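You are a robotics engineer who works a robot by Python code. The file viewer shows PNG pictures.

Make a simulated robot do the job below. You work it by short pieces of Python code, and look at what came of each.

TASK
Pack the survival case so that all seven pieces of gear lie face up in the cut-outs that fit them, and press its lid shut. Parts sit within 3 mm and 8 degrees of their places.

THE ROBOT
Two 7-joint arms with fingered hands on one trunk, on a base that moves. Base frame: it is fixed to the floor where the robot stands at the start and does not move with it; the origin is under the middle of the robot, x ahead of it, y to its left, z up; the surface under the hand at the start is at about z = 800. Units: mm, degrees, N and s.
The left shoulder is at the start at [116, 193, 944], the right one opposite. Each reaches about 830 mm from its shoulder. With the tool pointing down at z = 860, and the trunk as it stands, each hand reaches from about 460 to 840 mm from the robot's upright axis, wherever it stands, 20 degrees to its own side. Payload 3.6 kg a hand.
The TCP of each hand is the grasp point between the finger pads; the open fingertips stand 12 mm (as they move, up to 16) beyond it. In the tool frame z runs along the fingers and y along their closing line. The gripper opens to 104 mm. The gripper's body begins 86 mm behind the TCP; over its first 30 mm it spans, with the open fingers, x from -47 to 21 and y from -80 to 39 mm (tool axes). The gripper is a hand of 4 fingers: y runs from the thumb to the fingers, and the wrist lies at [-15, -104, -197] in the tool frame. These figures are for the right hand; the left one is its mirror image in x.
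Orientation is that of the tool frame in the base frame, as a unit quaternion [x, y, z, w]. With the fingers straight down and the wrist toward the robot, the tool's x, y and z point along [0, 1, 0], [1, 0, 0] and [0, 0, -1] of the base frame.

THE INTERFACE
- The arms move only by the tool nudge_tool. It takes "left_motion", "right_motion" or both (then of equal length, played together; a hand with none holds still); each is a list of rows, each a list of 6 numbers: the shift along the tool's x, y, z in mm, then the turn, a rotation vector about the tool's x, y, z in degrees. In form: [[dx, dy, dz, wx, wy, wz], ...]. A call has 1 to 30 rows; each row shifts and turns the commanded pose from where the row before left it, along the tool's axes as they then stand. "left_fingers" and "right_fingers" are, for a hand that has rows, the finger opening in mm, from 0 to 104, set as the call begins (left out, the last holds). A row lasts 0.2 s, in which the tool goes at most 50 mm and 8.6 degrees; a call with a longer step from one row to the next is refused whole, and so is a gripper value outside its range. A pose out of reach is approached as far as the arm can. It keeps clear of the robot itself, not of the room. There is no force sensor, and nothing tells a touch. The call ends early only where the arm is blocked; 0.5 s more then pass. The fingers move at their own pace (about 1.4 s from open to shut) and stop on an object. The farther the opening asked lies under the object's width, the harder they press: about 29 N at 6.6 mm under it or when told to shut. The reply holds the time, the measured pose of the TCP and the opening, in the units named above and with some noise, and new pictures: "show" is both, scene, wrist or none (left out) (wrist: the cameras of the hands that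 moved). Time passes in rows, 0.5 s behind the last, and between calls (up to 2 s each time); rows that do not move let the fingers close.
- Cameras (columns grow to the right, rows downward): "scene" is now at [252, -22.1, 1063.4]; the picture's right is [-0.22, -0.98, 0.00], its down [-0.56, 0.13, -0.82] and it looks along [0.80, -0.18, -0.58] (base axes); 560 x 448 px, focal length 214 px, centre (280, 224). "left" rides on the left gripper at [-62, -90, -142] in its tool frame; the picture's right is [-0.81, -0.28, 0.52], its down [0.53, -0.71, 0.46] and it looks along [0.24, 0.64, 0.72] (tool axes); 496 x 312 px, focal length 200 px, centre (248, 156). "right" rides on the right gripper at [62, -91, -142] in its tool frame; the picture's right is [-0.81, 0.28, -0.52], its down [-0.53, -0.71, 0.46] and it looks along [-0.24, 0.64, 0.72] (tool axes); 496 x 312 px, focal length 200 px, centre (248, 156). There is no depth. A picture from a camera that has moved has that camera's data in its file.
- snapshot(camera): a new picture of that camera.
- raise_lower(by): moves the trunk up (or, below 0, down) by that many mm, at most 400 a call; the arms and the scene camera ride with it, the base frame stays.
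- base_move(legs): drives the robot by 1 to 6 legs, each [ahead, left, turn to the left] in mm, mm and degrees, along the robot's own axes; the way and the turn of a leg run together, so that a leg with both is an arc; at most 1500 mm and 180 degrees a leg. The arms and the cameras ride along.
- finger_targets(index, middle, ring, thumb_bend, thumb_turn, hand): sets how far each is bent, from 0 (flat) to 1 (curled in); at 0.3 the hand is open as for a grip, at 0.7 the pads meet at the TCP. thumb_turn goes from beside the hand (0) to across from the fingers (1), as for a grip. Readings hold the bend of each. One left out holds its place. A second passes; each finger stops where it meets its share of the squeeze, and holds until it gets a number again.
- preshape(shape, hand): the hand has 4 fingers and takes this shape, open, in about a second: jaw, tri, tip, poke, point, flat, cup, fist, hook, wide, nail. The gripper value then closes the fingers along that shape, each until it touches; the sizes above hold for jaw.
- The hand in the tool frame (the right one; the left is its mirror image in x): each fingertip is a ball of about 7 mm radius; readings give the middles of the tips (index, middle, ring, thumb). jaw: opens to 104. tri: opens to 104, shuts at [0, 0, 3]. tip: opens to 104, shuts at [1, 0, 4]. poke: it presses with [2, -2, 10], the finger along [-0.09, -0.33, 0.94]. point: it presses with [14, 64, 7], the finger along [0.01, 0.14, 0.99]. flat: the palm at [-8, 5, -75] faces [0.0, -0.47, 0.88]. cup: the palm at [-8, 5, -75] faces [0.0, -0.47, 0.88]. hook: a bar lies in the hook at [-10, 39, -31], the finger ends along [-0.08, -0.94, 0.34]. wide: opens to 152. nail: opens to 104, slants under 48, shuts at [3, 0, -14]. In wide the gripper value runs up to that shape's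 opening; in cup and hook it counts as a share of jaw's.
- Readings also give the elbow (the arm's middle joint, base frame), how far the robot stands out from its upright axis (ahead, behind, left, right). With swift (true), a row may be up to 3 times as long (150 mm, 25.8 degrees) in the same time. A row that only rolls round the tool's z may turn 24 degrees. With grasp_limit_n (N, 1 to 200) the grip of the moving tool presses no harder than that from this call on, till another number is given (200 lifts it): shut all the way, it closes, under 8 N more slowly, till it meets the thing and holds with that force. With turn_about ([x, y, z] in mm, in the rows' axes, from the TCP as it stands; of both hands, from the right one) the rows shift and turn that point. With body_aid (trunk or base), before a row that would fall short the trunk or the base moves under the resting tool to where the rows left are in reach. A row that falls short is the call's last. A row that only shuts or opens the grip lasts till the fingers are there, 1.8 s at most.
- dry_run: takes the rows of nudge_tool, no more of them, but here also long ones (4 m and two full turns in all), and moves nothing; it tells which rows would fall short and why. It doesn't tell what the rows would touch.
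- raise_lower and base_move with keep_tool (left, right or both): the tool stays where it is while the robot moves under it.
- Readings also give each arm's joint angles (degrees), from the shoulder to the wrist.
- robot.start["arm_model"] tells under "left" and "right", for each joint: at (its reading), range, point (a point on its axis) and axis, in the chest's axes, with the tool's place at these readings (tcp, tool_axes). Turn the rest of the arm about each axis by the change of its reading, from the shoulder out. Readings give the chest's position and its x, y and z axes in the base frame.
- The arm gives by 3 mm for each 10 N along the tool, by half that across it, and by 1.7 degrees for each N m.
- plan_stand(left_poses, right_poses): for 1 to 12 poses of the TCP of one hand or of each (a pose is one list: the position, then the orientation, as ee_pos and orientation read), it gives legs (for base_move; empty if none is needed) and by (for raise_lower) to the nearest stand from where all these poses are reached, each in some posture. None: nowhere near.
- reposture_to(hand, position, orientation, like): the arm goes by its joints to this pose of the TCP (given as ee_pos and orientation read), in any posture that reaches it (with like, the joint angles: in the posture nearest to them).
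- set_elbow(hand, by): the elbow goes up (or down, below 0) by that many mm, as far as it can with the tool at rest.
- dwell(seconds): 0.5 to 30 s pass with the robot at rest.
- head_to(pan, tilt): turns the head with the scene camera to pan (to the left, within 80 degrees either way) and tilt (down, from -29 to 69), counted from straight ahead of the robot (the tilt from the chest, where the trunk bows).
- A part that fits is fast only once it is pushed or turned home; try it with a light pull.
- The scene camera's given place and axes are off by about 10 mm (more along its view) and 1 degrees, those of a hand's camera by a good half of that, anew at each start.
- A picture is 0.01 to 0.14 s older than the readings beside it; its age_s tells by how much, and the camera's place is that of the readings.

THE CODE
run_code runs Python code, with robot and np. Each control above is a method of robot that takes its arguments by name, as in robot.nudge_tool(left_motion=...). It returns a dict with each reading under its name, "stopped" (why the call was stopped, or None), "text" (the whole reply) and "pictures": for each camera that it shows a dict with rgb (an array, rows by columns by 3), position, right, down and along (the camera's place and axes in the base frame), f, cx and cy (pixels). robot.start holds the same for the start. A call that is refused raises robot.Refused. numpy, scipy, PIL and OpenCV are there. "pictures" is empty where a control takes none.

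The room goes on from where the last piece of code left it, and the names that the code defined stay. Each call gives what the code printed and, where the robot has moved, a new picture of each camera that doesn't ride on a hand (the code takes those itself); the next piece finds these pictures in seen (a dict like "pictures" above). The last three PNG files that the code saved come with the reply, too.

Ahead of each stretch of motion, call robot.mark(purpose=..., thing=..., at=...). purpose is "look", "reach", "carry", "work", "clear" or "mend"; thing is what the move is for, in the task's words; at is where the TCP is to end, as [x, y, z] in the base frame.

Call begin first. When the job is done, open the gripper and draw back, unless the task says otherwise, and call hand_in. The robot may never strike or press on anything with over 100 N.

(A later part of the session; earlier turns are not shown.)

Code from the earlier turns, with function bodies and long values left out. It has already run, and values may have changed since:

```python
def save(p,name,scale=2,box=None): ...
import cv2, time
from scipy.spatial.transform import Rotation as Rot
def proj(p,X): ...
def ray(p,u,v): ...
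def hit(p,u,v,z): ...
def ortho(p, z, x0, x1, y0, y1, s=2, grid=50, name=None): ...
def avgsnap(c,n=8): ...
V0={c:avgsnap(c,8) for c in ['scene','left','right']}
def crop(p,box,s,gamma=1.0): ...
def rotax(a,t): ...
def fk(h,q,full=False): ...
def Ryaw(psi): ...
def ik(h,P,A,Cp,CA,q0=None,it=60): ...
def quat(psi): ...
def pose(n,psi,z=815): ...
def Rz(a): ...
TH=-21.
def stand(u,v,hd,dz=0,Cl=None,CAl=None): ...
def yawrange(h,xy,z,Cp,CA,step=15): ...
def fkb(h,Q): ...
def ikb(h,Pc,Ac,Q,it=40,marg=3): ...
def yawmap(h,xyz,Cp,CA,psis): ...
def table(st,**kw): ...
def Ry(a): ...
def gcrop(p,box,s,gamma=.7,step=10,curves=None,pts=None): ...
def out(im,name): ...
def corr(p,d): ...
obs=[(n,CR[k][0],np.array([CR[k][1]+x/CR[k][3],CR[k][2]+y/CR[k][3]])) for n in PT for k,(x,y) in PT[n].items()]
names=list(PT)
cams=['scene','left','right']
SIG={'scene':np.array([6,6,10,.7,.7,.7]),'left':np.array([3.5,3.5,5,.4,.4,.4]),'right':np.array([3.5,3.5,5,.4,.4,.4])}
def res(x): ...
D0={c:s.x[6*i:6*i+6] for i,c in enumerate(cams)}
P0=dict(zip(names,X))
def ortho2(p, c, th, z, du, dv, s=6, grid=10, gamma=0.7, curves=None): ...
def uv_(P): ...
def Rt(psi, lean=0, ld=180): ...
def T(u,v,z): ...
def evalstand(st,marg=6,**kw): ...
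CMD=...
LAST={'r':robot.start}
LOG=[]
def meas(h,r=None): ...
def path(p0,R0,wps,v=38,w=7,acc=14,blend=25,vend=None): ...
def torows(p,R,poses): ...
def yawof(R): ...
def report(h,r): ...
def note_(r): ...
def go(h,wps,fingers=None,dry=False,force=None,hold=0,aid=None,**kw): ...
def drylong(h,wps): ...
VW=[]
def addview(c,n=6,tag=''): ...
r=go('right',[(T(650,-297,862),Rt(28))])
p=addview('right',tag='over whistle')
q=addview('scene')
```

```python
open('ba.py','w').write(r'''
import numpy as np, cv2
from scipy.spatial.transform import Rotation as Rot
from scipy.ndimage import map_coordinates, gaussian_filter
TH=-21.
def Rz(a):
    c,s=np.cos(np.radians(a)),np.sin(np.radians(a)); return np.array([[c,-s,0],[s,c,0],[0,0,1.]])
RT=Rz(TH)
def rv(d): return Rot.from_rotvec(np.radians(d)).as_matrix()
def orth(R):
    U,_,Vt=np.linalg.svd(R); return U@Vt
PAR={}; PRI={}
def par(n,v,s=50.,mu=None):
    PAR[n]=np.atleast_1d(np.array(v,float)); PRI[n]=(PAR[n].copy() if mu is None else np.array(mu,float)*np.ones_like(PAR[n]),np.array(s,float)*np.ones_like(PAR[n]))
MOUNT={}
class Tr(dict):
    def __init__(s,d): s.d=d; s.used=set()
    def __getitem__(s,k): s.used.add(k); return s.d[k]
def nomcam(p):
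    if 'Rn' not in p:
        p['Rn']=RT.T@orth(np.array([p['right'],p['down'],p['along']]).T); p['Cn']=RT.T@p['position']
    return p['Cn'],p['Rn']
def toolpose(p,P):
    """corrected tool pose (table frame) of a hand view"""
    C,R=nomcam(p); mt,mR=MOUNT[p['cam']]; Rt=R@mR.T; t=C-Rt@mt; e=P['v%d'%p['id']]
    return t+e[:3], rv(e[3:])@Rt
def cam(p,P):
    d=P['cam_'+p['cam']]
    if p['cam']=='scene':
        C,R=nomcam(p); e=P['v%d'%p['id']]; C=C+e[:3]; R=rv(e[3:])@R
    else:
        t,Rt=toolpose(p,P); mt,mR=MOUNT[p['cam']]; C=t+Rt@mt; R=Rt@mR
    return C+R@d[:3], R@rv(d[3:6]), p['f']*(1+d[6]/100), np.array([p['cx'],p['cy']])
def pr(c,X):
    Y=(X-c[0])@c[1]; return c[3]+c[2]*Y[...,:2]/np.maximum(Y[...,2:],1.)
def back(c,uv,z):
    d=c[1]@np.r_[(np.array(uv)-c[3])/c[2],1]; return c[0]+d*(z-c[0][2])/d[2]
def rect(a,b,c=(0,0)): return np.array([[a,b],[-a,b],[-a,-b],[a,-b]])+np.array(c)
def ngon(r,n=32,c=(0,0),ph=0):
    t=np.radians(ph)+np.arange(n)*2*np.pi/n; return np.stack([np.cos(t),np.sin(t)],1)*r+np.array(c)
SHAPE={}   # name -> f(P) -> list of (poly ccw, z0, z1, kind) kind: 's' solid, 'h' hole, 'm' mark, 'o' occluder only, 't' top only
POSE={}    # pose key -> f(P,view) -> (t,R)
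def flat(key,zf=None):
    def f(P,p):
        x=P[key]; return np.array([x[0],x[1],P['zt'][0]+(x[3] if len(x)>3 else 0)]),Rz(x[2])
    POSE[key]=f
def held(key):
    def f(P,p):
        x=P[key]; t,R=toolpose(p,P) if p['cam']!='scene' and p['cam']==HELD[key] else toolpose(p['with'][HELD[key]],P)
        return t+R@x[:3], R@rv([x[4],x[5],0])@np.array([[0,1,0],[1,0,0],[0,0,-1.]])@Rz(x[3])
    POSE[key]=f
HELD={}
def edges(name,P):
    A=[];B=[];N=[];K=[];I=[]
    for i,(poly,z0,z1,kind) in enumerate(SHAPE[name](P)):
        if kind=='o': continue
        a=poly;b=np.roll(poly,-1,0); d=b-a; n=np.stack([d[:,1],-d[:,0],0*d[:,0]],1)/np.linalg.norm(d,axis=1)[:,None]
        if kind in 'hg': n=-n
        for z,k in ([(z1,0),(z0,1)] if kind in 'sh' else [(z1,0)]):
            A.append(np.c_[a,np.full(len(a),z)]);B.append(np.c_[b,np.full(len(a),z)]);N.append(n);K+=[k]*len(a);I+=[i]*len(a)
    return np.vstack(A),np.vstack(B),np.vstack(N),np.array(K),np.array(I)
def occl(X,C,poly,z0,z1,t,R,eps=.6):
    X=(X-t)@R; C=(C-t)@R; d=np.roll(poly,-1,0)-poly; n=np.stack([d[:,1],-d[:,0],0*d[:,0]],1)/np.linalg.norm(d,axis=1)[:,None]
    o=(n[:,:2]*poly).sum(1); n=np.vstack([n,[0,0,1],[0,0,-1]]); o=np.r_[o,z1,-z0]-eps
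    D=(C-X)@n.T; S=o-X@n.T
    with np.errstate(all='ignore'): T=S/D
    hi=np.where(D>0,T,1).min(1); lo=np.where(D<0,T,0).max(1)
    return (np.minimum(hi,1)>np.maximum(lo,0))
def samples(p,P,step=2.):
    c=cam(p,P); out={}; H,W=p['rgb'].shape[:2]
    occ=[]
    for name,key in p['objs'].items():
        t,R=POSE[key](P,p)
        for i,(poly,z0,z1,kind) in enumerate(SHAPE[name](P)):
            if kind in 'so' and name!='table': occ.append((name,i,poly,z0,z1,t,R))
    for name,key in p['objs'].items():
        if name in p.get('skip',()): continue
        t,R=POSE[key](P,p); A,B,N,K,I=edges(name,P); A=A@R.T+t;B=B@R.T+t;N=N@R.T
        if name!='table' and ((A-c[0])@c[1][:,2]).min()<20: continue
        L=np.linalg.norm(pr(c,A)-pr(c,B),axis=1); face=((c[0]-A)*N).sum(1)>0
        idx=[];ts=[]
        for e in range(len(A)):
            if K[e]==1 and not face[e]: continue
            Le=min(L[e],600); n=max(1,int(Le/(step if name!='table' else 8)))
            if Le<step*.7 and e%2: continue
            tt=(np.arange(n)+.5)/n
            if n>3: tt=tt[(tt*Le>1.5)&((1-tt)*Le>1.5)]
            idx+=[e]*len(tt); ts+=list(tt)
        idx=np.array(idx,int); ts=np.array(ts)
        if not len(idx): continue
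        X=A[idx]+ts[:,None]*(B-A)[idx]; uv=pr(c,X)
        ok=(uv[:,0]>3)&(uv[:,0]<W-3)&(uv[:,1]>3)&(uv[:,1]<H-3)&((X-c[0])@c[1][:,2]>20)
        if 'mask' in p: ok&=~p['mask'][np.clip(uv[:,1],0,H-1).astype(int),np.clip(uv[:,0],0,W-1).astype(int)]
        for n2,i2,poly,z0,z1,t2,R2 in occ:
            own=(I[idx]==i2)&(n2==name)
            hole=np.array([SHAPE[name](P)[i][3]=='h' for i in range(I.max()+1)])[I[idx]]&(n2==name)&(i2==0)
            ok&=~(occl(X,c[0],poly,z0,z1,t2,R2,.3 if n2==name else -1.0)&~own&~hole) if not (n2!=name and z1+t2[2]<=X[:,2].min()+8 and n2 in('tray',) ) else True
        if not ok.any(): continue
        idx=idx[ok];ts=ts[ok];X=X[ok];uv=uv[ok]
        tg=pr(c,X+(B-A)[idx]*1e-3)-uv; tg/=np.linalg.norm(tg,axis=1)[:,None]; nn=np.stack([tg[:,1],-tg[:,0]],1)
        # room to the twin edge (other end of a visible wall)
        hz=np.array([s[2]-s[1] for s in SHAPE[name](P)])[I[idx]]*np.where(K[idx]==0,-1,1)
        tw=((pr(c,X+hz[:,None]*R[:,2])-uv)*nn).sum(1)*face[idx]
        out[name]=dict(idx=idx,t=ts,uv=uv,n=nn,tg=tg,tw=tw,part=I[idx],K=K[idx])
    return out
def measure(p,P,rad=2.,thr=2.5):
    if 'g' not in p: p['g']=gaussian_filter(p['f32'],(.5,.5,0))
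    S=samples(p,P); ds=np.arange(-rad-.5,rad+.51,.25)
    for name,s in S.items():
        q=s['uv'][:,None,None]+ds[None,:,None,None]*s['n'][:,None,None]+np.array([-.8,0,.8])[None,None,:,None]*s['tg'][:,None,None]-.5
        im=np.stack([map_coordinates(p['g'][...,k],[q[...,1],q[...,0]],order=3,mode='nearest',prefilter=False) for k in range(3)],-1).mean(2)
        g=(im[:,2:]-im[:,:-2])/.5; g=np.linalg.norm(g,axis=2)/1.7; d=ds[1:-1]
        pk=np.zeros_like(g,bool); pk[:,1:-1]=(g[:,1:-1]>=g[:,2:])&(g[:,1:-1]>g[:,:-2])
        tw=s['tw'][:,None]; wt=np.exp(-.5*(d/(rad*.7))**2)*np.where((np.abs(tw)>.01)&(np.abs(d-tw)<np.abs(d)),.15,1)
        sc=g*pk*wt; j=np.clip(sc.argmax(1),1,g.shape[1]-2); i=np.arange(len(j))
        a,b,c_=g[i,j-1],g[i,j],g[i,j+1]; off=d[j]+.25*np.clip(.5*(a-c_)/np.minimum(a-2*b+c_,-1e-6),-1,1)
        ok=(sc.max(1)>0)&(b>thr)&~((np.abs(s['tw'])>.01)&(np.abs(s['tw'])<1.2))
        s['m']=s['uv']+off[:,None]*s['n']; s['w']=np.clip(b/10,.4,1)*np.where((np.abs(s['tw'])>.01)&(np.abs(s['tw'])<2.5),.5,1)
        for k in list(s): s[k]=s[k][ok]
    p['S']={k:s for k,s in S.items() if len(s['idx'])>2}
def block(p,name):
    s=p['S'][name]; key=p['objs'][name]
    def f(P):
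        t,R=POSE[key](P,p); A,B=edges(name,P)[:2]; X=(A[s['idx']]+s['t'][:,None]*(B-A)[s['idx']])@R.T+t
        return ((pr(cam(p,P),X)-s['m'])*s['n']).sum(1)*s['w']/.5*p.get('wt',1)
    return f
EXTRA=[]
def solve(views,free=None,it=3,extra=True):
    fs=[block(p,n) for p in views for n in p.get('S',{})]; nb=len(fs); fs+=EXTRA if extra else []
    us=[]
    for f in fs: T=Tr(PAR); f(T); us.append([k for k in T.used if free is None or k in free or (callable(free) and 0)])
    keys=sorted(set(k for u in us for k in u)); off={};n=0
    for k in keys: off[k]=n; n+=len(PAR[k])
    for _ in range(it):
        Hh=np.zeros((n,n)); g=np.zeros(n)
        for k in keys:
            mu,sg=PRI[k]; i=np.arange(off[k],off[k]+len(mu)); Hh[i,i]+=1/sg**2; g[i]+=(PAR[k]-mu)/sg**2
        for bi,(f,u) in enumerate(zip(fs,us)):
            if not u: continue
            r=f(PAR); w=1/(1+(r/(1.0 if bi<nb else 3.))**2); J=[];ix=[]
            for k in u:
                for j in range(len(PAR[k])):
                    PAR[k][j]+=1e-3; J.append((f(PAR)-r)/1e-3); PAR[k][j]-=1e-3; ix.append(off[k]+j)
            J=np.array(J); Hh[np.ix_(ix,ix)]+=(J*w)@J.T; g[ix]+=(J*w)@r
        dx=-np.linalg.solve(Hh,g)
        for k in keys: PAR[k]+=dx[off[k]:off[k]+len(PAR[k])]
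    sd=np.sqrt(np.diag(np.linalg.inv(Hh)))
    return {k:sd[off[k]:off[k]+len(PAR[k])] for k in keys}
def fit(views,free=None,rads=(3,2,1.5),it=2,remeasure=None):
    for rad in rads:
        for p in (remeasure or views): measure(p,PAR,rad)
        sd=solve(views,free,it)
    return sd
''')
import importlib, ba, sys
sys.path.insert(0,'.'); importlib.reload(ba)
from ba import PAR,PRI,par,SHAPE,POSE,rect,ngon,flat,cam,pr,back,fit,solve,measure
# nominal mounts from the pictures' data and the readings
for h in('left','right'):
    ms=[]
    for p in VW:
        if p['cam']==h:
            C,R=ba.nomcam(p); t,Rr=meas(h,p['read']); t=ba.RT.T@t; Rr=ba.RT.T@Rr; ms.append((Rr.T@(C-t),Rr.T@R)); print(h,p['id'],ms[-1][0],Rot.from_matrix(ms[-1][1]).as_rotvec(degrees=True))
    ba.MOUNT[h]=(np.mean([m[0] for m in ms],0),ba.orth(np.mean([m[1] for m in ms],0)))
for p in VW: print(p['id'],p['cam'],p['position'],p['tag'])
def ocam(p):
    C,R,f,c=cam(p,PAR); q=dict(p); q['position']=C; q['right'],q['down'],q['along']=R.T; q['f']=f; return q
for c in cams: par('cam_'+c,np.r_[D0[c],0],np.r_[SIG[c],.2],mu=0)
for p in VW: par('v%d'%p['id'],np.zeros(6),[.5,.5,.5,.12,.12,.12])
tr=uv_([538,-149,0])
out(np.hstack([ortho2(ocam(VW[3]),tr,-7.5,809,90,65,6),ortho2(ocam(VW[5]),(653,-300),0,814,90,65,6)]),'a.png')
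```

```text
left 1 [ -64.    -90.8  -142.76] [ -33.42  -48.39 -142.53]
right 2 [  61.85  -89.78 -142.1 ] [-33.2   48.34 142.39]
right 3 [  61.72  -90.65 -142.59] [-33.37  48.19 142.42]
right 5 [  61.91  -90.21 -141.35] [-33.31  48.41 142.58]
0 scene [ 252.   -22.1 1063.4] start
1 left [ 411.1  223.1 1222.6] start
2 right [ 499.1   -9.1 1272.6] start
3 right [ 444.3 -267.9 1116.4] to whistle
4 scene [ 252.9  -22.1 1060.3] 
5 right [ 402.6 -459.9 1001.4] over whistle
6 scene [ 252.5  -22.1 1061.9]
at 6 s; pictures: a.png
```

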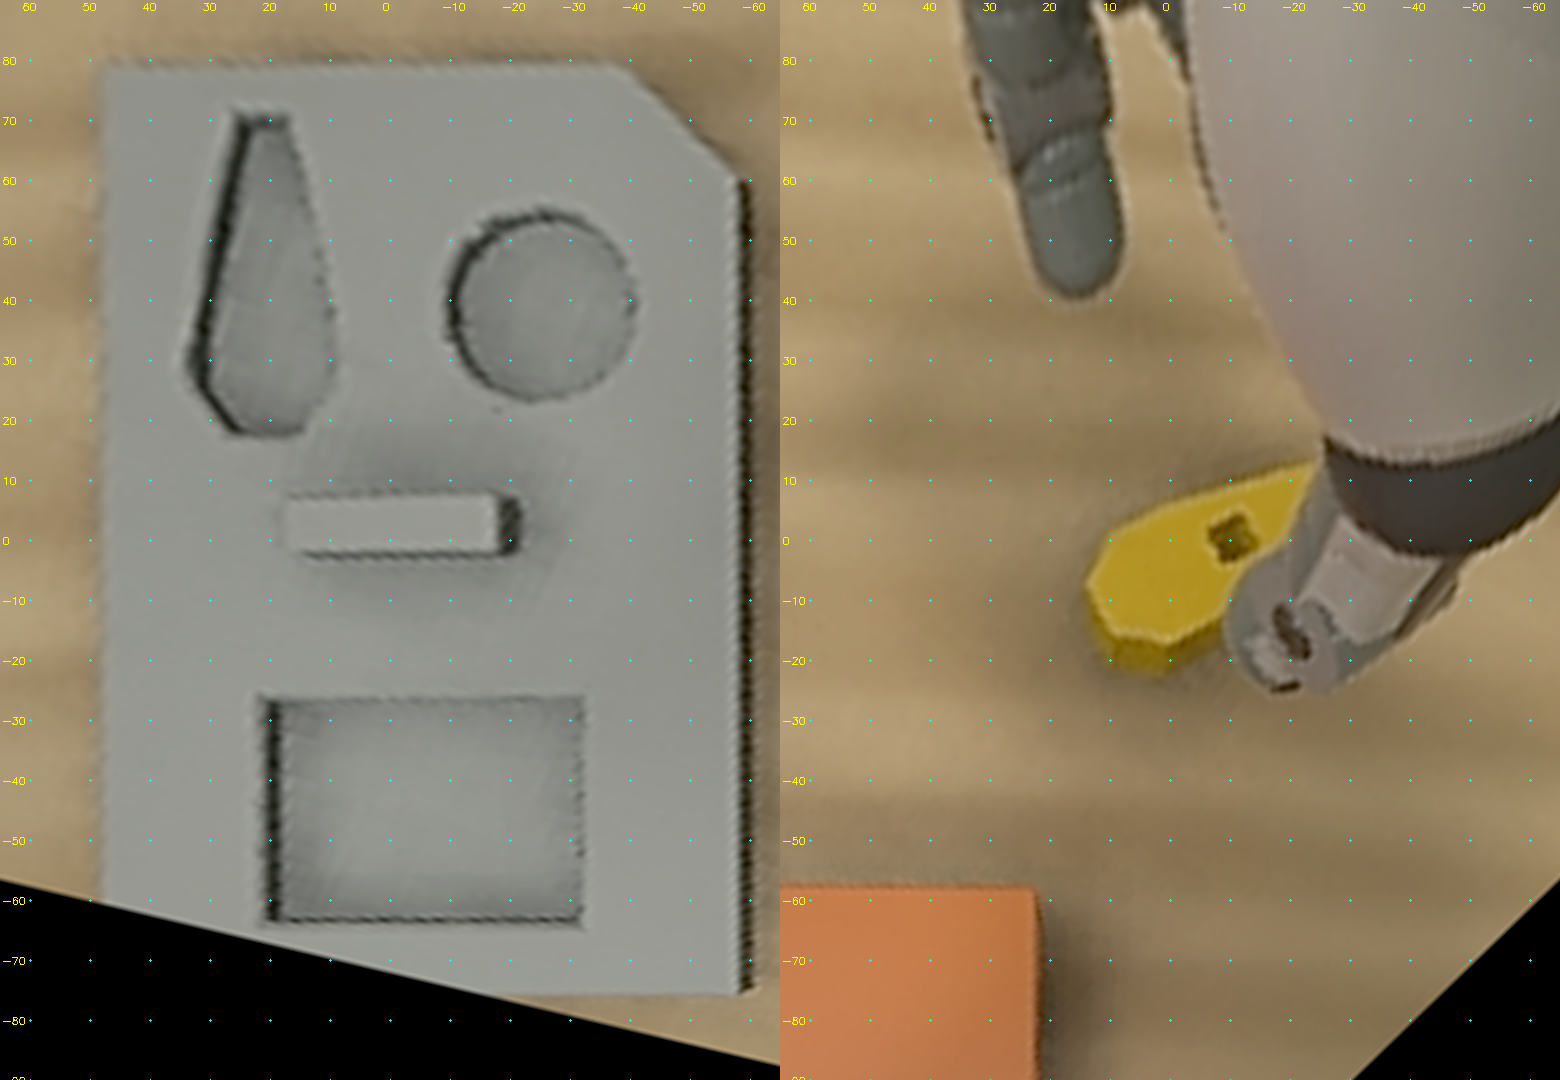

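```python
ba.MOUNT['right']=(np.array([62,-90.6,-142.]),ba.MOUNT['right'][1]); 
Mx=np.diag([-1,1,1.]); ba.MOUNT['left']=(np.array([-62,-90.6,-142.]),Mx@ba.MOUNT['right'][1]@Mx)
print(Rot.from_matrix(ba.MOUNT['left'][1]).as_rotvec(degrees=True))
par('zt',800.5,5)
def whis(r,L,w,c=(0,0)):
    k=r*np.tan(np.pi/8); return np.array([[L,w],[k,r],[-k,r],[-r,k],[-r,-k],[-k,-r],[k,-r],[L,-w]])+np.array(c)
par('d_table',[226,553],20); SHAPE['table']=lambda P:[(rect(*P['d_table']),-20,0,'t')]; par('table',[626,160,-.6],[20,20,3]); flat('table')
par('d_wh',[10.6,40,3.5,13,15.5],2); SHAPE['wh']=lambda P:[(whis(*P['d_wh'][:3]),0,P['d_wh'][3],'s'),(rect(3,3,(P['d_wh'][4],0)),0,P['d_wh'][3],'m')]
par('wh',[647,-298,-63],[20,20,20]); flat('wh')
par('d_tray',[77.5,53,19,7.5,4],2); par('d_hd',[1,0,5,17,10],2); par('d_twh',[28,26.5,12,42,4.7],2); par('d_tco',[37.7,-20,15.6],2); par('d_tbx',[-46.5,0,18.7,26.7],2)
def tray(P):
    a,b,c,H,d=P['d_tray']; h=P['d_hd']; w=P['d_twh']; k=P['d_tco']; x=P['d_tbx']
    return [(np.array([[a,b],[-a,b],[-a,-b],[a-c,-b],[a,-b+c]]),0,H,'s'),(rect(h[2],h[3],h[:2]),H,H+h[4],'s'),
      (whis(*w[2:],w[:2]),H-d,H,'h'),(ngon(k[2],32,k[:2]),H-d,H,'h'),(rect(x[2],x[3],x[:2]),H-d,H,'h')]
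SHAPE['tray']=tray; par('tray',[556,52,-7.5],[20,20,10]); flat('tray')
par('d_lid',[61,86,17],4); SHAPE['lid']=lambda P:[(rect(*P['d_lid'][:2]),0,P['d_lid'][2],'s')]; par('lid',[536,-189,0],[20,20,10]); flat('lid')
def disc(n,r,h,pos,inner=None):
    par('d_'+n,[r,h]+([inner] if inner else []),3)
    SHAPE[n]=lambda P:[(ngon(P['d_'+n][0]),0,P['d_'+n][1],'s')]+([(ngon(P['d_'+n][2],24),0,P['d_'+n][1],'m')] if inner else [])
    par(n,[pos[0],pos[1],0],[20,20,.001]); flat(n)
disc('big',26,21,uv_(P0['bigc'])); 
SHAPE['big']=lambda P:[(ngon(P['d_big'][0]-.5),0,P['d_big'][1],'o'),(ngon(23.5*P['d_big'][0]/26),0,P['d_big'][1],'m')]
disc('tea',19,14.5,uv_(P0['tea'])); disc('spool',21.5,16,uv_(P0['spool']),4); disc('comp',14,13,(714,3))
par('d_hex',[18.3,14.5],3); SHAPE['hex']=lambda P:[(ngon(P['d_hex'][0],6,ph=30),0,P['d_hex'][1],'s')]; par('hex',[556,657,30],20); flat('hex')
par('d_box',[25.5,17.5,14],3); SHAPE['box']=lambda P:[(rect(*P['d_box'][:2]),0,P['d_box'][2],'s')]; par('box',[703,494,-7],20); flat('box')
par('d_torch',[35,12.5,18],4); SHAPE['torch']=lambda P:[(rect(*P['d_torch'][:2]),0,P['d_torch'][2],'s')]; par('torch',[800,-59,-2],20); flat('torch')
par('d_case',[54.3,79,2.6,32.5,9,4.5],2); par('d_csp',[16.5,46,22.7],2); par('d_cte',[23.5,-2.5,20],2); par('d_chx',[17,-50,19.9],2); par('d_cto',[-28.5,0,13.5,39],2)
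def case(P):
    a,b,t,H,f,d=P['d_case']; s=P['d_csp'];e=P['d_cte'];x=P['d_chx'];o=P['d_cto']
    return [(rect(a,b),H,H,'g'),(ngon(s[2],32,s[:2]),f-d,f,'h'),(ngon(e[2],32,e[:2]),f-d,f,'h'),(ngon(x[2],6,x[:2],30),f-d,f,'h'),(rect(o[2],o[3],o[:2]),f-d,f,'h'),
      (rect(a,b),f,f,'g'),
      (rect(t/2,b+t,(a+t/2,0)),0,H,'o'),(rect(t/2,b+t,(-a-t/2,0)),0,H,'o'),(rect(a+t,t/2,(0,b+t/2)),0,H,'o'),(rect(a+t,t/2,(0,-b-t/2)),0,H,'o')]
SHAPE['case']=case; par('case',[512,456.6,-1.2],20); flat('case')
STATE={k:k for k in ['table','wh','tray','lid','big','tea','spool','comp','hex','box','torch','case']}
def polymask(p,polys,s=1):
    m=np.zeros(p['rgb'].shape[:2],np.uint8)
    for q in polys: cv2.fillPoly(m,[np.round(np.array(q)/s).astype(np.int32)],1)
    return m>0
PALM=[(865,365),(905,322),(970,322),(1090,370),(1350,465),(1488,420),(1488,936),(1165,936),(1160,880),(1040,790),(975,665),(940,480),(860,460)]
def handmask(p):
    h=p['cam']; W=496; m=np.zeros((312,496),np.uint8)
    pal=np.array(PALM)/3.
    if h=='left': pal=np.c_[W-pal[:,0]-2,pal[:,1]]; pal=np.vstack([[(206,112),(190,96),(165,96),(125,108),(32,132),(0,118)],pal[5:]]) if 0 else pal
    cv2.fillPoly(m,[pal.astype(np.int32)],1)
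    if h=='left': cv2.fillPoly(m,[np.array([(207,112),(195,97),(165,95),(125,108),(32,131),(0,118),(0,200),(165,200),(206,140)],np.int32)],1)
    d=PAR['cam_'+h]; mt,mR=ba.MOUNT[h]; c=(mt+mR@d[:3],mR@ba.rv(d[3:6]),p['f'],np.array([248,156.]))
    tips=np.array(p['read'][h+'_fingertips']); sx=1 if h=='right' else -1
    def caps(a,b,r1,r2):
        for t in np.linspace(0,1,14):
            X=np.array(a)*(1-t)+np.array(b)*t; z=(X-c[0])@c[1][:,2]; cv2.circle(m,tuple(np.round(pr(c,X)).astype(int)),int((r1*(1-t)+r2*t)*200/z+1.5),1,-1)
    th=tips[3]; j=np.array([0,th[1]*.75-21,-19]); k=np.array([0,-52+(th[1]+30)*.25,-52]); 
    caps(th,j,7.5,10.5);caps(j,k,10,12);caps(k,[2*sx,-45,-92],17,19)
    for i in range(3):
        t=tips[i]; kx=[10,-12,-34][i]*sx
        if t[2]>-20: mid=np.array([(t[0]+kx)/2,t[1]*.55+20,-38])
        else: mid=np.array([kx,25,-36])
        caps(t,mid,7.5,10); caps(mid,[kx,25,-82],10,11)
    return m>0
def prep(p,objs=None,skip=()):
    p['objs']=dict(objs or STATE); p['skip']=skip
    if 'v%d'%p['id'] not in PAR: par('v%d'%p['id'],np.zeros(6),[.5,.5,.5,.12,.12,.12])
    if p['cam']!='scene': p['mask']=handmask(p)
def overlay(p,box=None,s=3,pts=False,gamma=.7,mask=True,names=None):
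    box=box or (0,0,p['rgb'].shape[1],p['rgb'].shape[0]); box=np.array(box); im=gcrop(p,box,s,gamma,20 if s<5 else 10)
    S=ba.samples(p,PAR,1.5 if s>=5 else 2.)
    for n,x in S.items():
        if names and n not in names: continue
        for q in (x['uv']-box[:2])*s-.5: cv2.circle(im,tuple(np.round(q*16).astype(int)),20,(0,255,255),-1,cv2.LINE_AA,4)
    if pts:
        for n,x in p.get('S',{}).items():
            for q in (x['m']-box[:2])*s-.5: cv2.circle(im,tuple(np.round(q*16).astype(int)),16,(255,0,255),-1,cv2.LINE_AA,4)
    if mask and 'mask' in p:
        for cn in cv2.findContours(p['mask'].astype(np.uint8),cv2.RETR_LIST,cv2.CHAIN_APPROX_NONE)[0]:
            cv2.polylines(im,[((cn[:,0]+.5-box[:2])*s).astype(np.int32)],True,(0,0,255),1)
    return im
for p in VW: prep(p)
VW[6]['mask']=polymask(VW[6],[[(468,130),(560,120),(560,220),(505,220),(468,203)]])
out(overlay(VW[3]),'a.png'); out(overlay(VW[5]),'b.png'); out(overlay(VW[0],(0,140,560,370)),'c.png')
```

```text
[ -33.29  -48.31 -142.47]
at 6 s; pictures: a.png, b.png, c.png
```

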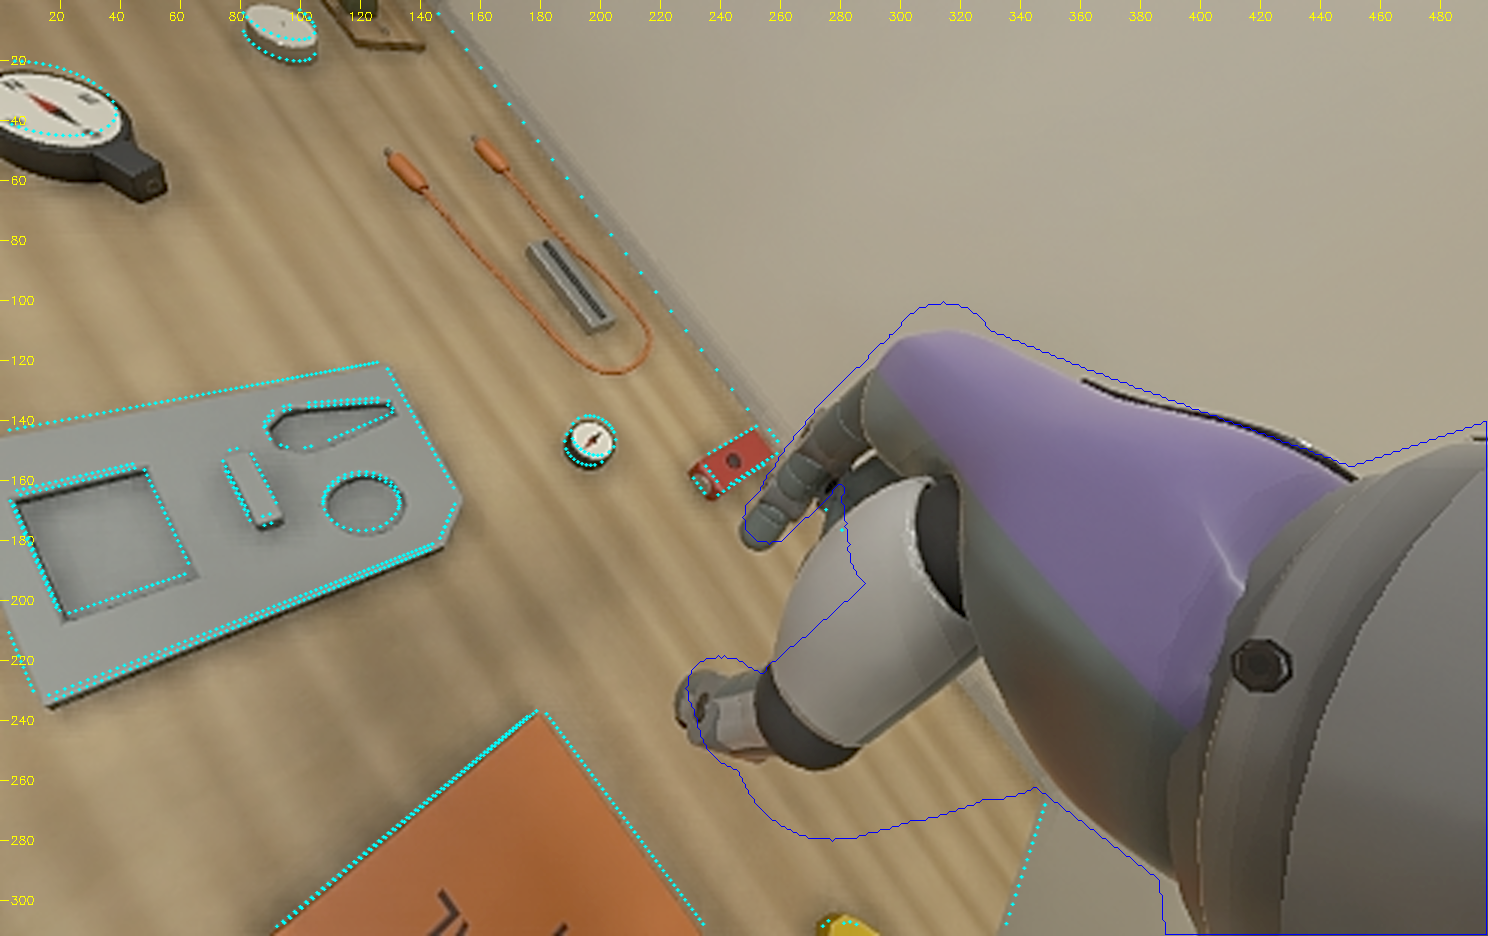

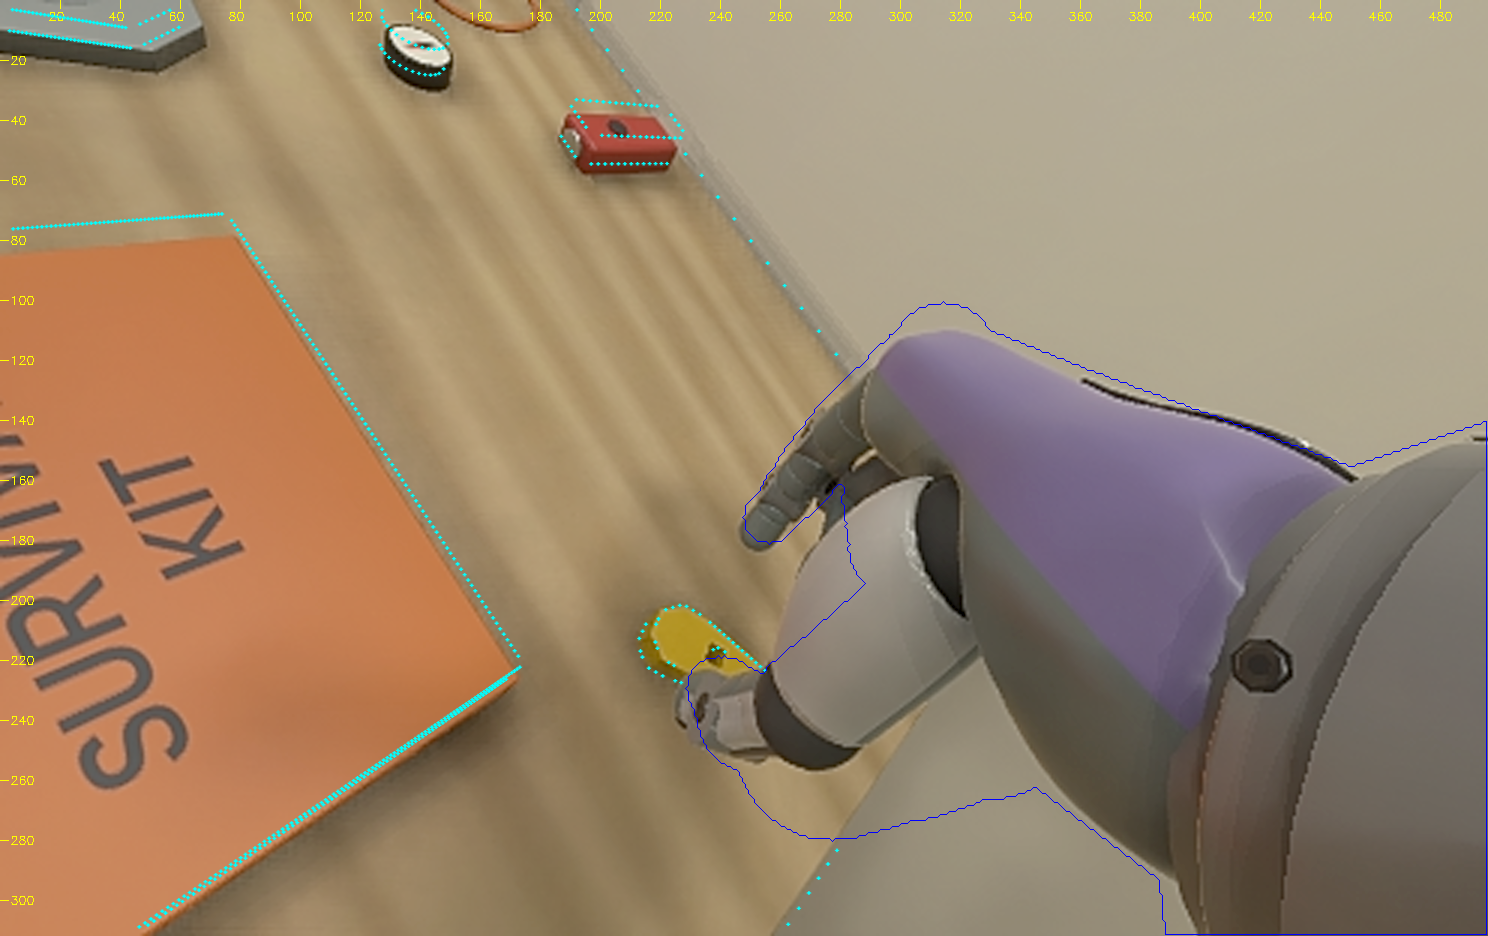

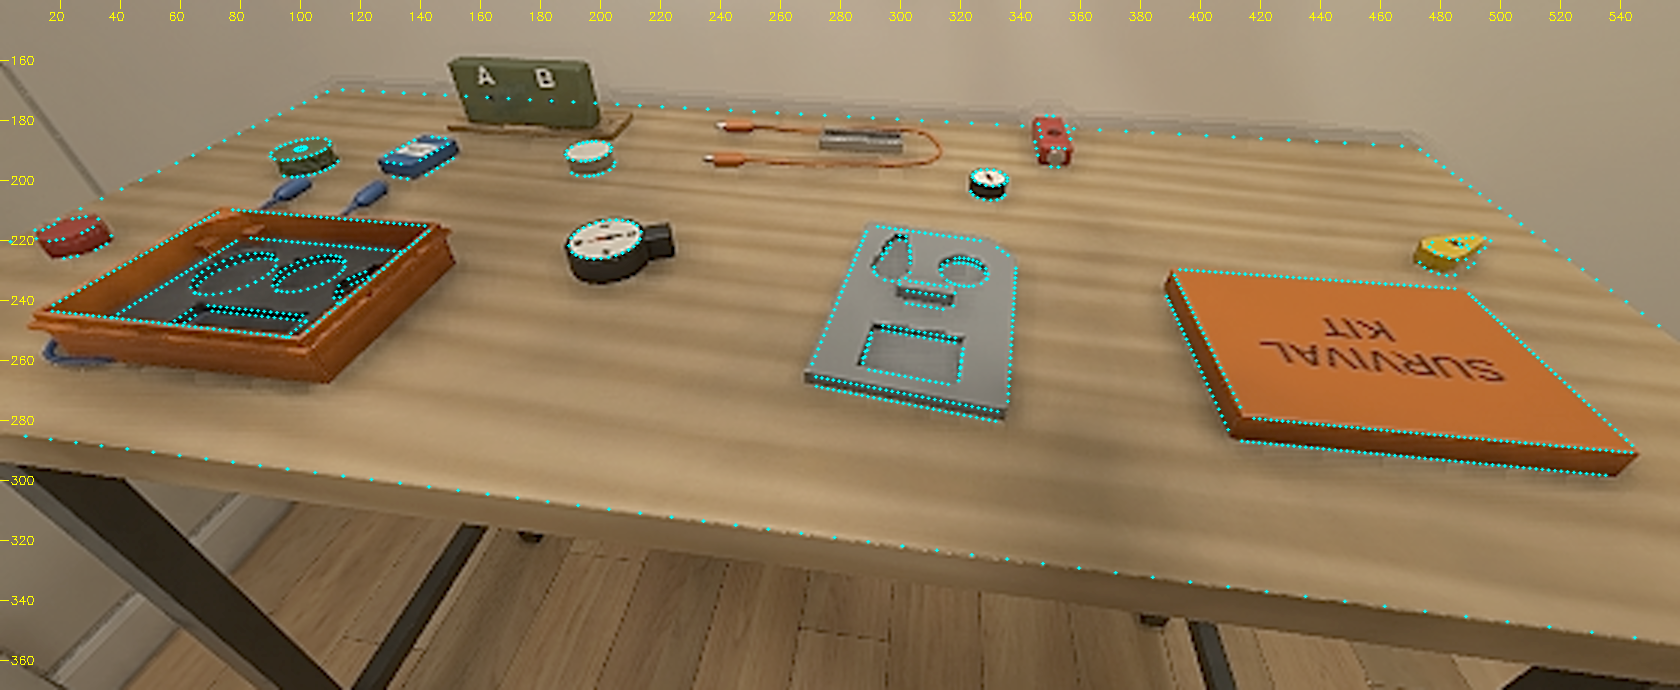

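```python
STATIC=np.array([(865,365),(905,322),(970,322),(1090,370),(1350,465),(1488,420),(1488,936),(1165,936),(1160,880),(1040,790),(978,660),(865,752),(840,775),(790,775),(752,745),(742,680),(765,620),(785,560),(815,515),(820,470)])/3.
def toolcam(h):
    d=PAR['cam_'+h]; mt,mR=ba.MOUNT[h]; return (mt+mR@d[:3],mR@ba.rv(d[3:6]),199.6*(1+d[6]/100),np.array([248,156.]))
def handmask(p):
    h=p['cam']; W=496; m=np.zeros((312,496),np.uint8)
    if h=='right': cv2.fillPoly(m,[np.round(STATIC).astype(np.int32)],1)
    else: cv2.fillPoly(m,[np.round(np.array([(622,335),(585,292),(500,287),(380,325),(100,392),(0,355),(0,936),(200,936),(260,825),(400,730),(485,600),(620,720),(670,738),(720,715),(738,665),(705,600),(690,545),(660,490),(665,450)])/3.).astype(np.int32)],1)
    c=toolcam(h); tips=np.array(p['read'][h+'_fingertips']); sx=1 if h=='right' else -1
    def caps(a,b,r1,r2):
        for t in np.linspace(0,1,14):
            X=np.array(a)*(1-t)+np.array(b)*t; z=(X-c[0])@c[1][:,2]; cv2.circle(m,tuple(np.round(pr(c,X)).astype(int)),int((r1*(1-t)+r2*t)*200/z+1.5),1,-1)
    th=tips[3]; k=np.array([3*sx,-48,-46]); j=np.array([2*sx,th[1]*.6-21,-14])
    caps(th,j,7,9.5);caps(j,k,9.5,10)
    for i in range(3):
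        t=tips[i]; kx=[10,-12,-34][i]*sx
        mid=np.array([(t[0]+kx)/2,t[1]*.55+20,-38]) if t[2]>-20 else np.array([kx,25,-36])
        caps(t,mid,7,10); caps(mid,[kx,25,-82],10,11)
    return m>0
def ptobs(vid,key,uv,sg=.6):
    p=VW[vid]; uv=np.array(uv,float)
    ba.EXTRA.append(lambda P:(pr(cam(p,P),P[key])-uv)/sg)
def tipobs(h,X,uv,sg=1.2):
    def f(P):
        d=P['cam_'+h]; mt,mR=ba.MOUNT[h]; c=(mt+mR@d[:3],mR@ba.rv(d[3:6]),199.6*(1+d[6]/100),np.array([248,156.]))
        return (pr(c,np.array(X,float))-uv)/sg
    ba.EXTRA.append(f)
ba.EXTRA.clear()
for n in names:
    if n in('tab','rimFR','hex'): continue
    par('p_'+n,uv_(P0[n]),30)
for n,c,uv in obs:
    if 'p_'+n in PAR: ptobs(cams.index(c),'p_'+n,uv,.6)
NEW={'comp':{0:(260+418/6,165+204/6),3:(1184/6,100+282/6),5:(420/3,46/3)},
 'tbtn':{0:(260+548/6,165+115/6),3:(1467/6,100+321/6),5:(618/3,128/3)},
 'lidFL':{0:(260+783/6,165+390/6),3:(1080/6,100+828/6),5:(236/3,236/3)},
 'lidFR':{0:(260+1376/6,165+430/6),5:(517/3,679/3)},
 'whh':{0:(260+1352/6,165+335/6),5:(716/3,654/3)},
 'trCH':{0:(260+471/6,165+358/6),3:(888/6,100+490/6),5:(154/3,52/3)},
 'trNR':{0:(260+456/6,165+668/6),3:(92/6,100+810/6)},
 'trFL':{3:(779/6,100+130/6)},'bigc':{3:(51/3,109/3)},'tea':{3:(282/3,24/3)},'plug':{3:(388/3,153/3)}}
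for n,o in NEW.items():
    if 'p_'+n not in PAR: par('p_'+n,back(cam(VW[0],PAR),o[0],815),30)
    for vid,uv in o.items(): ptobs(vid,'p_'+n,uv,.6)
tipobs('right',[1.0,29.1,3.8],(253,177.2)); tipobs('right',[5.4,57.7,2.6],(256.7,153.3)); tipobs('right',[.2,-59.1,1.2],(212.3,280))
tipobs('left',[-6.1,57.5,3.4],(716/3,436/3)); tipobs('left',[.1,-59.7,2.9],(815/3,806/3),1.8)
for p in VW: p['S']={}
sd=solve(VW,it=6)
for k in PAR:
    if k.startswith('cam') or k[0]=='v' or k in ['p_'+n for n in NEW]: print(k,PAR[k],sd.get(k))
print([np.round(f(PAR),1).tolist() for f in ba.EXTRA[-28:]])
```

```text
cam_scene [7.06 0.37 5.48 0.11 0.41 0.68 0.01] [1.92 2.61 1.83 0.34 0.24 0.23 0.2 ]
cam_left [-0.01  0.97  4.5   0.04 -0.28 -0.37  0.04] [1.18 1.45 1.85 0.29 0.25 0.2  0.2 ]
cam_right [ 5.37 -6.62  5.02  0.08 -0.67 -0.14 -0.03] [1.11 1.06 1.62 0.2  0.25 0.16 0.19]
v0 [ 0.02 -0.05 -0.01  0.01 -0.   -0.02] [0.5  0.5  0.5  0.12 0.12 0.12]
v1 [ 0.13  0.    0.03  0.01 -0.03  0.03] [0.49 0.49 0.5  0.12 0.12 0.12]
v2 [-0.26  0.07 -0.06  0.    0.09  0.05] [0.48 0.48 0.49 0.11 0.11 0.11]
v3 [ 0.13 -0.09 -0.03 -0.03 -0.02 -0.04] [0.44 0.46 0.48 0.1  0.11 0.1 ]
v4 [0. 0. 0. 0. 0. 0.] None
v5 [-0.07  0.03  0.13  0.05 -0.01  0.01] [0.47 0.49 0.49 0.11 0.12 0.11]
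v6 [0. 0. 0. 0. 0. 0.] None
p_tea [726.69 349.72 809.1 ] [2.28 1.72 2.63]
p_bigc [588.44 271.24 815.09] [1.64 1.38 2.16]
p_plug [736.03 244.78 802.62] [2.15 1.55 2.44]
p_trFL [650.83  96.36 801.97] [1.71 1.39 2.31]
p_comp [723.28   4.71 806.15] [1.61 1.44 2.03]
p_tbtn [800.38 -55.61 813.35] [2.02 1.42 2.23]
p_lidFL [ 605.37 -103.63  810.61] [1.18 1.15 1.84]
p_lidFR [ 603.86 -275.54  811.88] [1.4  0.99 2.94]
p_whh [ 667.1  -308.98  806.43] [2.17 1.19 3.33]
p_trCH [618.68  -8.03 802.35] [1.29 1.3  1.84]
p_trNR [480.77   8.71 803.24] [1.28 1.26 2.15]
[[0.2, 0.1], [0.1, 0.3], [0.1, -0.1], [0.0, -0.1], [-0.1, 0.3], [0.1, 0.1], [0.1, -0.2], [0.1, -0.6], [-0.3, -0.2], [-0.0, 0.3], [-0.2, -0.3], [-0.0, 0.2], [0.1, 0.1], [0.0, -0.1], [0.4, 1.6], [0.4, -0.2], [0.1, -0.5], [-0.3, -0.2], [0.0, 0.2], [-0.3, 0.4], [0.3, -0.2], [-0.1, 0.3], [0.1, -0.2], [-0.8, 0.1], [0.0, 0.2], [5.9, -1.0], [-0.1, 0.7], [0.1, 0.0]]
at 6 s; pictures: none, as the robot has not moved
```

```python
PAR['zt'][0]=793.5
PAR['lid'][:]=[543.5,-189.5,-.5]; PAR['tray'][:]=[565,53,-7.5]; PAR['wh'][:]=[660,-295,-63]; PAR['comp'][:2]=PAR['p_comp'][:2]; PAR['torch'][:2]=[806,-56]
for k,n in [('big','bigc'),('tea','tea'),('spool','spool'),('box','box')]: PAR[k][:2]=PAR['p_'+n][:2]
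sh=(PAR['p_rimNR']-uv_(P0['rimNR']))[:2]; PAR['case'][:2]+=sh; PAR['hex'][:2]+=sh+[0,3]; PAR['table'][0]+=8; PAR['d_table'][:]+=[3,6]
for k in PAR: 
    if not k.startswith(('cam','v','d_')): PRI[k]=(PAR[k].copy(),PRI[k][1])
del ba.EXTRA[-3]
for p in VW: prep(p)
VW[6]['mask']=polymask(VW[6],[[(468,130),(560,120),(560,220),(505,220),(468,203)]])
t=time.time()
sd=fit(VW,rads=(4,3,2,1.5,1.5)); print(time.time()-t)
def show(keys,sd={}):
    for k in keys: print('%-9s'%k,PAR[k],'+-',sd.get(k))
show([k for k in PAR if not k.startswith('p_')],sd)
def handpts(p,h):
    t,R=meas(h,p['read']); t=ba.RT.T@t; R=ba.RT.T@R; return np.array(p['read'][h+'_fingertips'])@R.T+t
ims=[]
for vid,box in [(4,(390,100,470,170)),(6,(465,165,545,235)),(0,(210,0,290,70))]:
    p=VW[vid]; q=pr(cam(p,PAR),handpts(p,'right')); print(q); ims.append(gcrop(p,np.array(box),7,.7,10,pts=q))
out(np.hstack(ims),'a.png'); out(overlay(VW[5]),'b.png'); out(overlay(VW[3]),'c.png')
```

```text
11.337619543075562
cam_scene [ 4.77  0.66  1.44  0.21  0.67  0.77 -0.13] +- [1.07 1.   1.54 0.08 0.11 0.09 0.14]
cam_left  [ 0.81 -1.55  1.3  -0.27 -0.46 -0.18 -0.11] +- [0.94 0.99 1.58 0.16 0.15 0.14 0.19]
cam_right [ 2.72 -6.59 -0.75  0.01 -0.43 -0.06 -0.04] +- [0.9  0.76 1.73 0.09 0.11 0.1  0.15]
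v0        [ 0.01  0.03 -0.01 -0.    0.   -0.02] +- [0.3  0.33 0.32 0.07 0.07 0.07]
v1        [ 0.19 -0.16  0.09  0.03 -0.    0.04] +- [0.49 0.48 0.49 0.11 0.11 0.11]
v2        [-0.15  0.44 -0.18 -0.18  0.   -0.01] +- [0.44 0.43 0.4  0.08 0.09 0.07]
v3        [ 0.07 -0.07 -0.33 -0.01 -0.02 -0.12] +- [0.33 0.34 0.34 0.08 0.08 0.07]
v4        [-0.01 -0.02  0.03  0.   -0.01 -0.01] +- [0.3  0.32 0.32 0.07 0.07 0.07]
v5        [-0.06 -0.18  0.36  0.18  0.11  0.15] +- [0.42 0.44 0.39 0.08 0.09 0.08]
v6        [ 0.   -0.05 -0.02  0.01  0.   -0.01] +- [0.3  0.33 0.32 0.07 0.07 0.07]
zt        [797.25] +- [1.46]
d_table   [229.85 557.93] +- [0.39 0.93]
table     [631.61 167.23  -0.54] +- [1.12 0.98 0.1 ]
d_wh      [10.87 41.76  4.28 12.39 15.15] +- [0.15 0.99 0.58 0.26 0.45]
wh        [ 654.23 -295.97  -61.52] +- [1.38 0.95 0.79]
d_tray    [78.82 53.96 19.57  8.73  6.4 ] +- [0.14 0.1  0.3  0.09 0.18]
d_hd      [ 0.22 -0.16  4.22 17.04 10.13] +- [0.19 0.3  0.14 0.29 0.27]
d_twh     [28.41 26.61 12.77 41.39  5.1 ] +- [0.35 0.18 0.23 0.75 0.43]
d_tco     [ 37.5  -20.28  16.32] +- [0.2  0.19 0.13]
d_tbx     [-48.06  -0.36  19.46  27.38] +- [0.15 0.12 0.12 0.09]
tray      [561.32  53.08  -7.34] +- [1.08 0.78 0.12]
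d_lid     [61.1  86.31 17.33] +- [0.11 0.15 0.09]
lid       [ 538.9  -189.08   -0.44] +- [1.23 0.86 0.11]
d_big     [25.75 20.2 ] +- [0.11 0.24]
big       [585.58 270.83  -0.  ] +- [1.08 0.86 0.  ]
d_tea     [18.48 13.99] +- [0.15 0.25]
tea       [723.91 348.86  -0.  ] +- [1.23 0.97 0.  ]
d_spool   [21.75 15.79  5.32] +- [0.18 0.24 0.25]
spool     [693.46 599.45   0.  ] +- [1.42 1.28 0.  ]
d_comp    [12.78 13.14] +- [0.14 0.22]
comp      [717.65   3.81  -0.  ] +- [1.19 0.83 0.  ]
d_hex     [18.47 15.33] +- [0.24 0.3 ]
hex       [559.36 666.1   22.79] +- [1.39 1.43 2.78]
d_box     [25.63 16.23 14.19] +- [0.37 0.29 0.31]
box       [708.17 499.91 -10.93] +- [1.39 1.15 1.23]
d_torch   [32.5  12.95 17.58] +- [0.36 0.18 0.27]
torch     [801.62 -56.57  -0.39] +- [1.32 0.88 0.64]
d_case    [54.8  79.95  2.6  34.07 12.26  7.1 ] +- [0.11 0.18 2.   0.24 0.24 0.14]
d_csp     [16.76 44.5  22.67] +- [0.24 0.29 0.17]
d_cte     [22.9  -4.29 19.54] +- [0.21 0.24 0.15]
d_chx     [ 16.09 -52.6   19.95] +- [0.33 0.35 0.3 ]
d_cto     [-30.86  -1.42  14.85  38.32] +- [0.2  0.28 0.18 0.26]
case      [513.98 461.31  -0.38] +- [1.12 0.97 0.12]
[[405.75 137.77]
 [440.6  105.26]
 [453.76  98.56]
 [437.26 146.53]]
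[[479.32 196.72]
 [518.14 178.29]
 [528.87 173.32]
 [515.21 210.81]]
[[237.54  12.36]
 [250.6   14.82]
 [262.44  10.59]
 [253.41 -19.31]]
at 6 s; pictures: a.png, b.png, c.png
```

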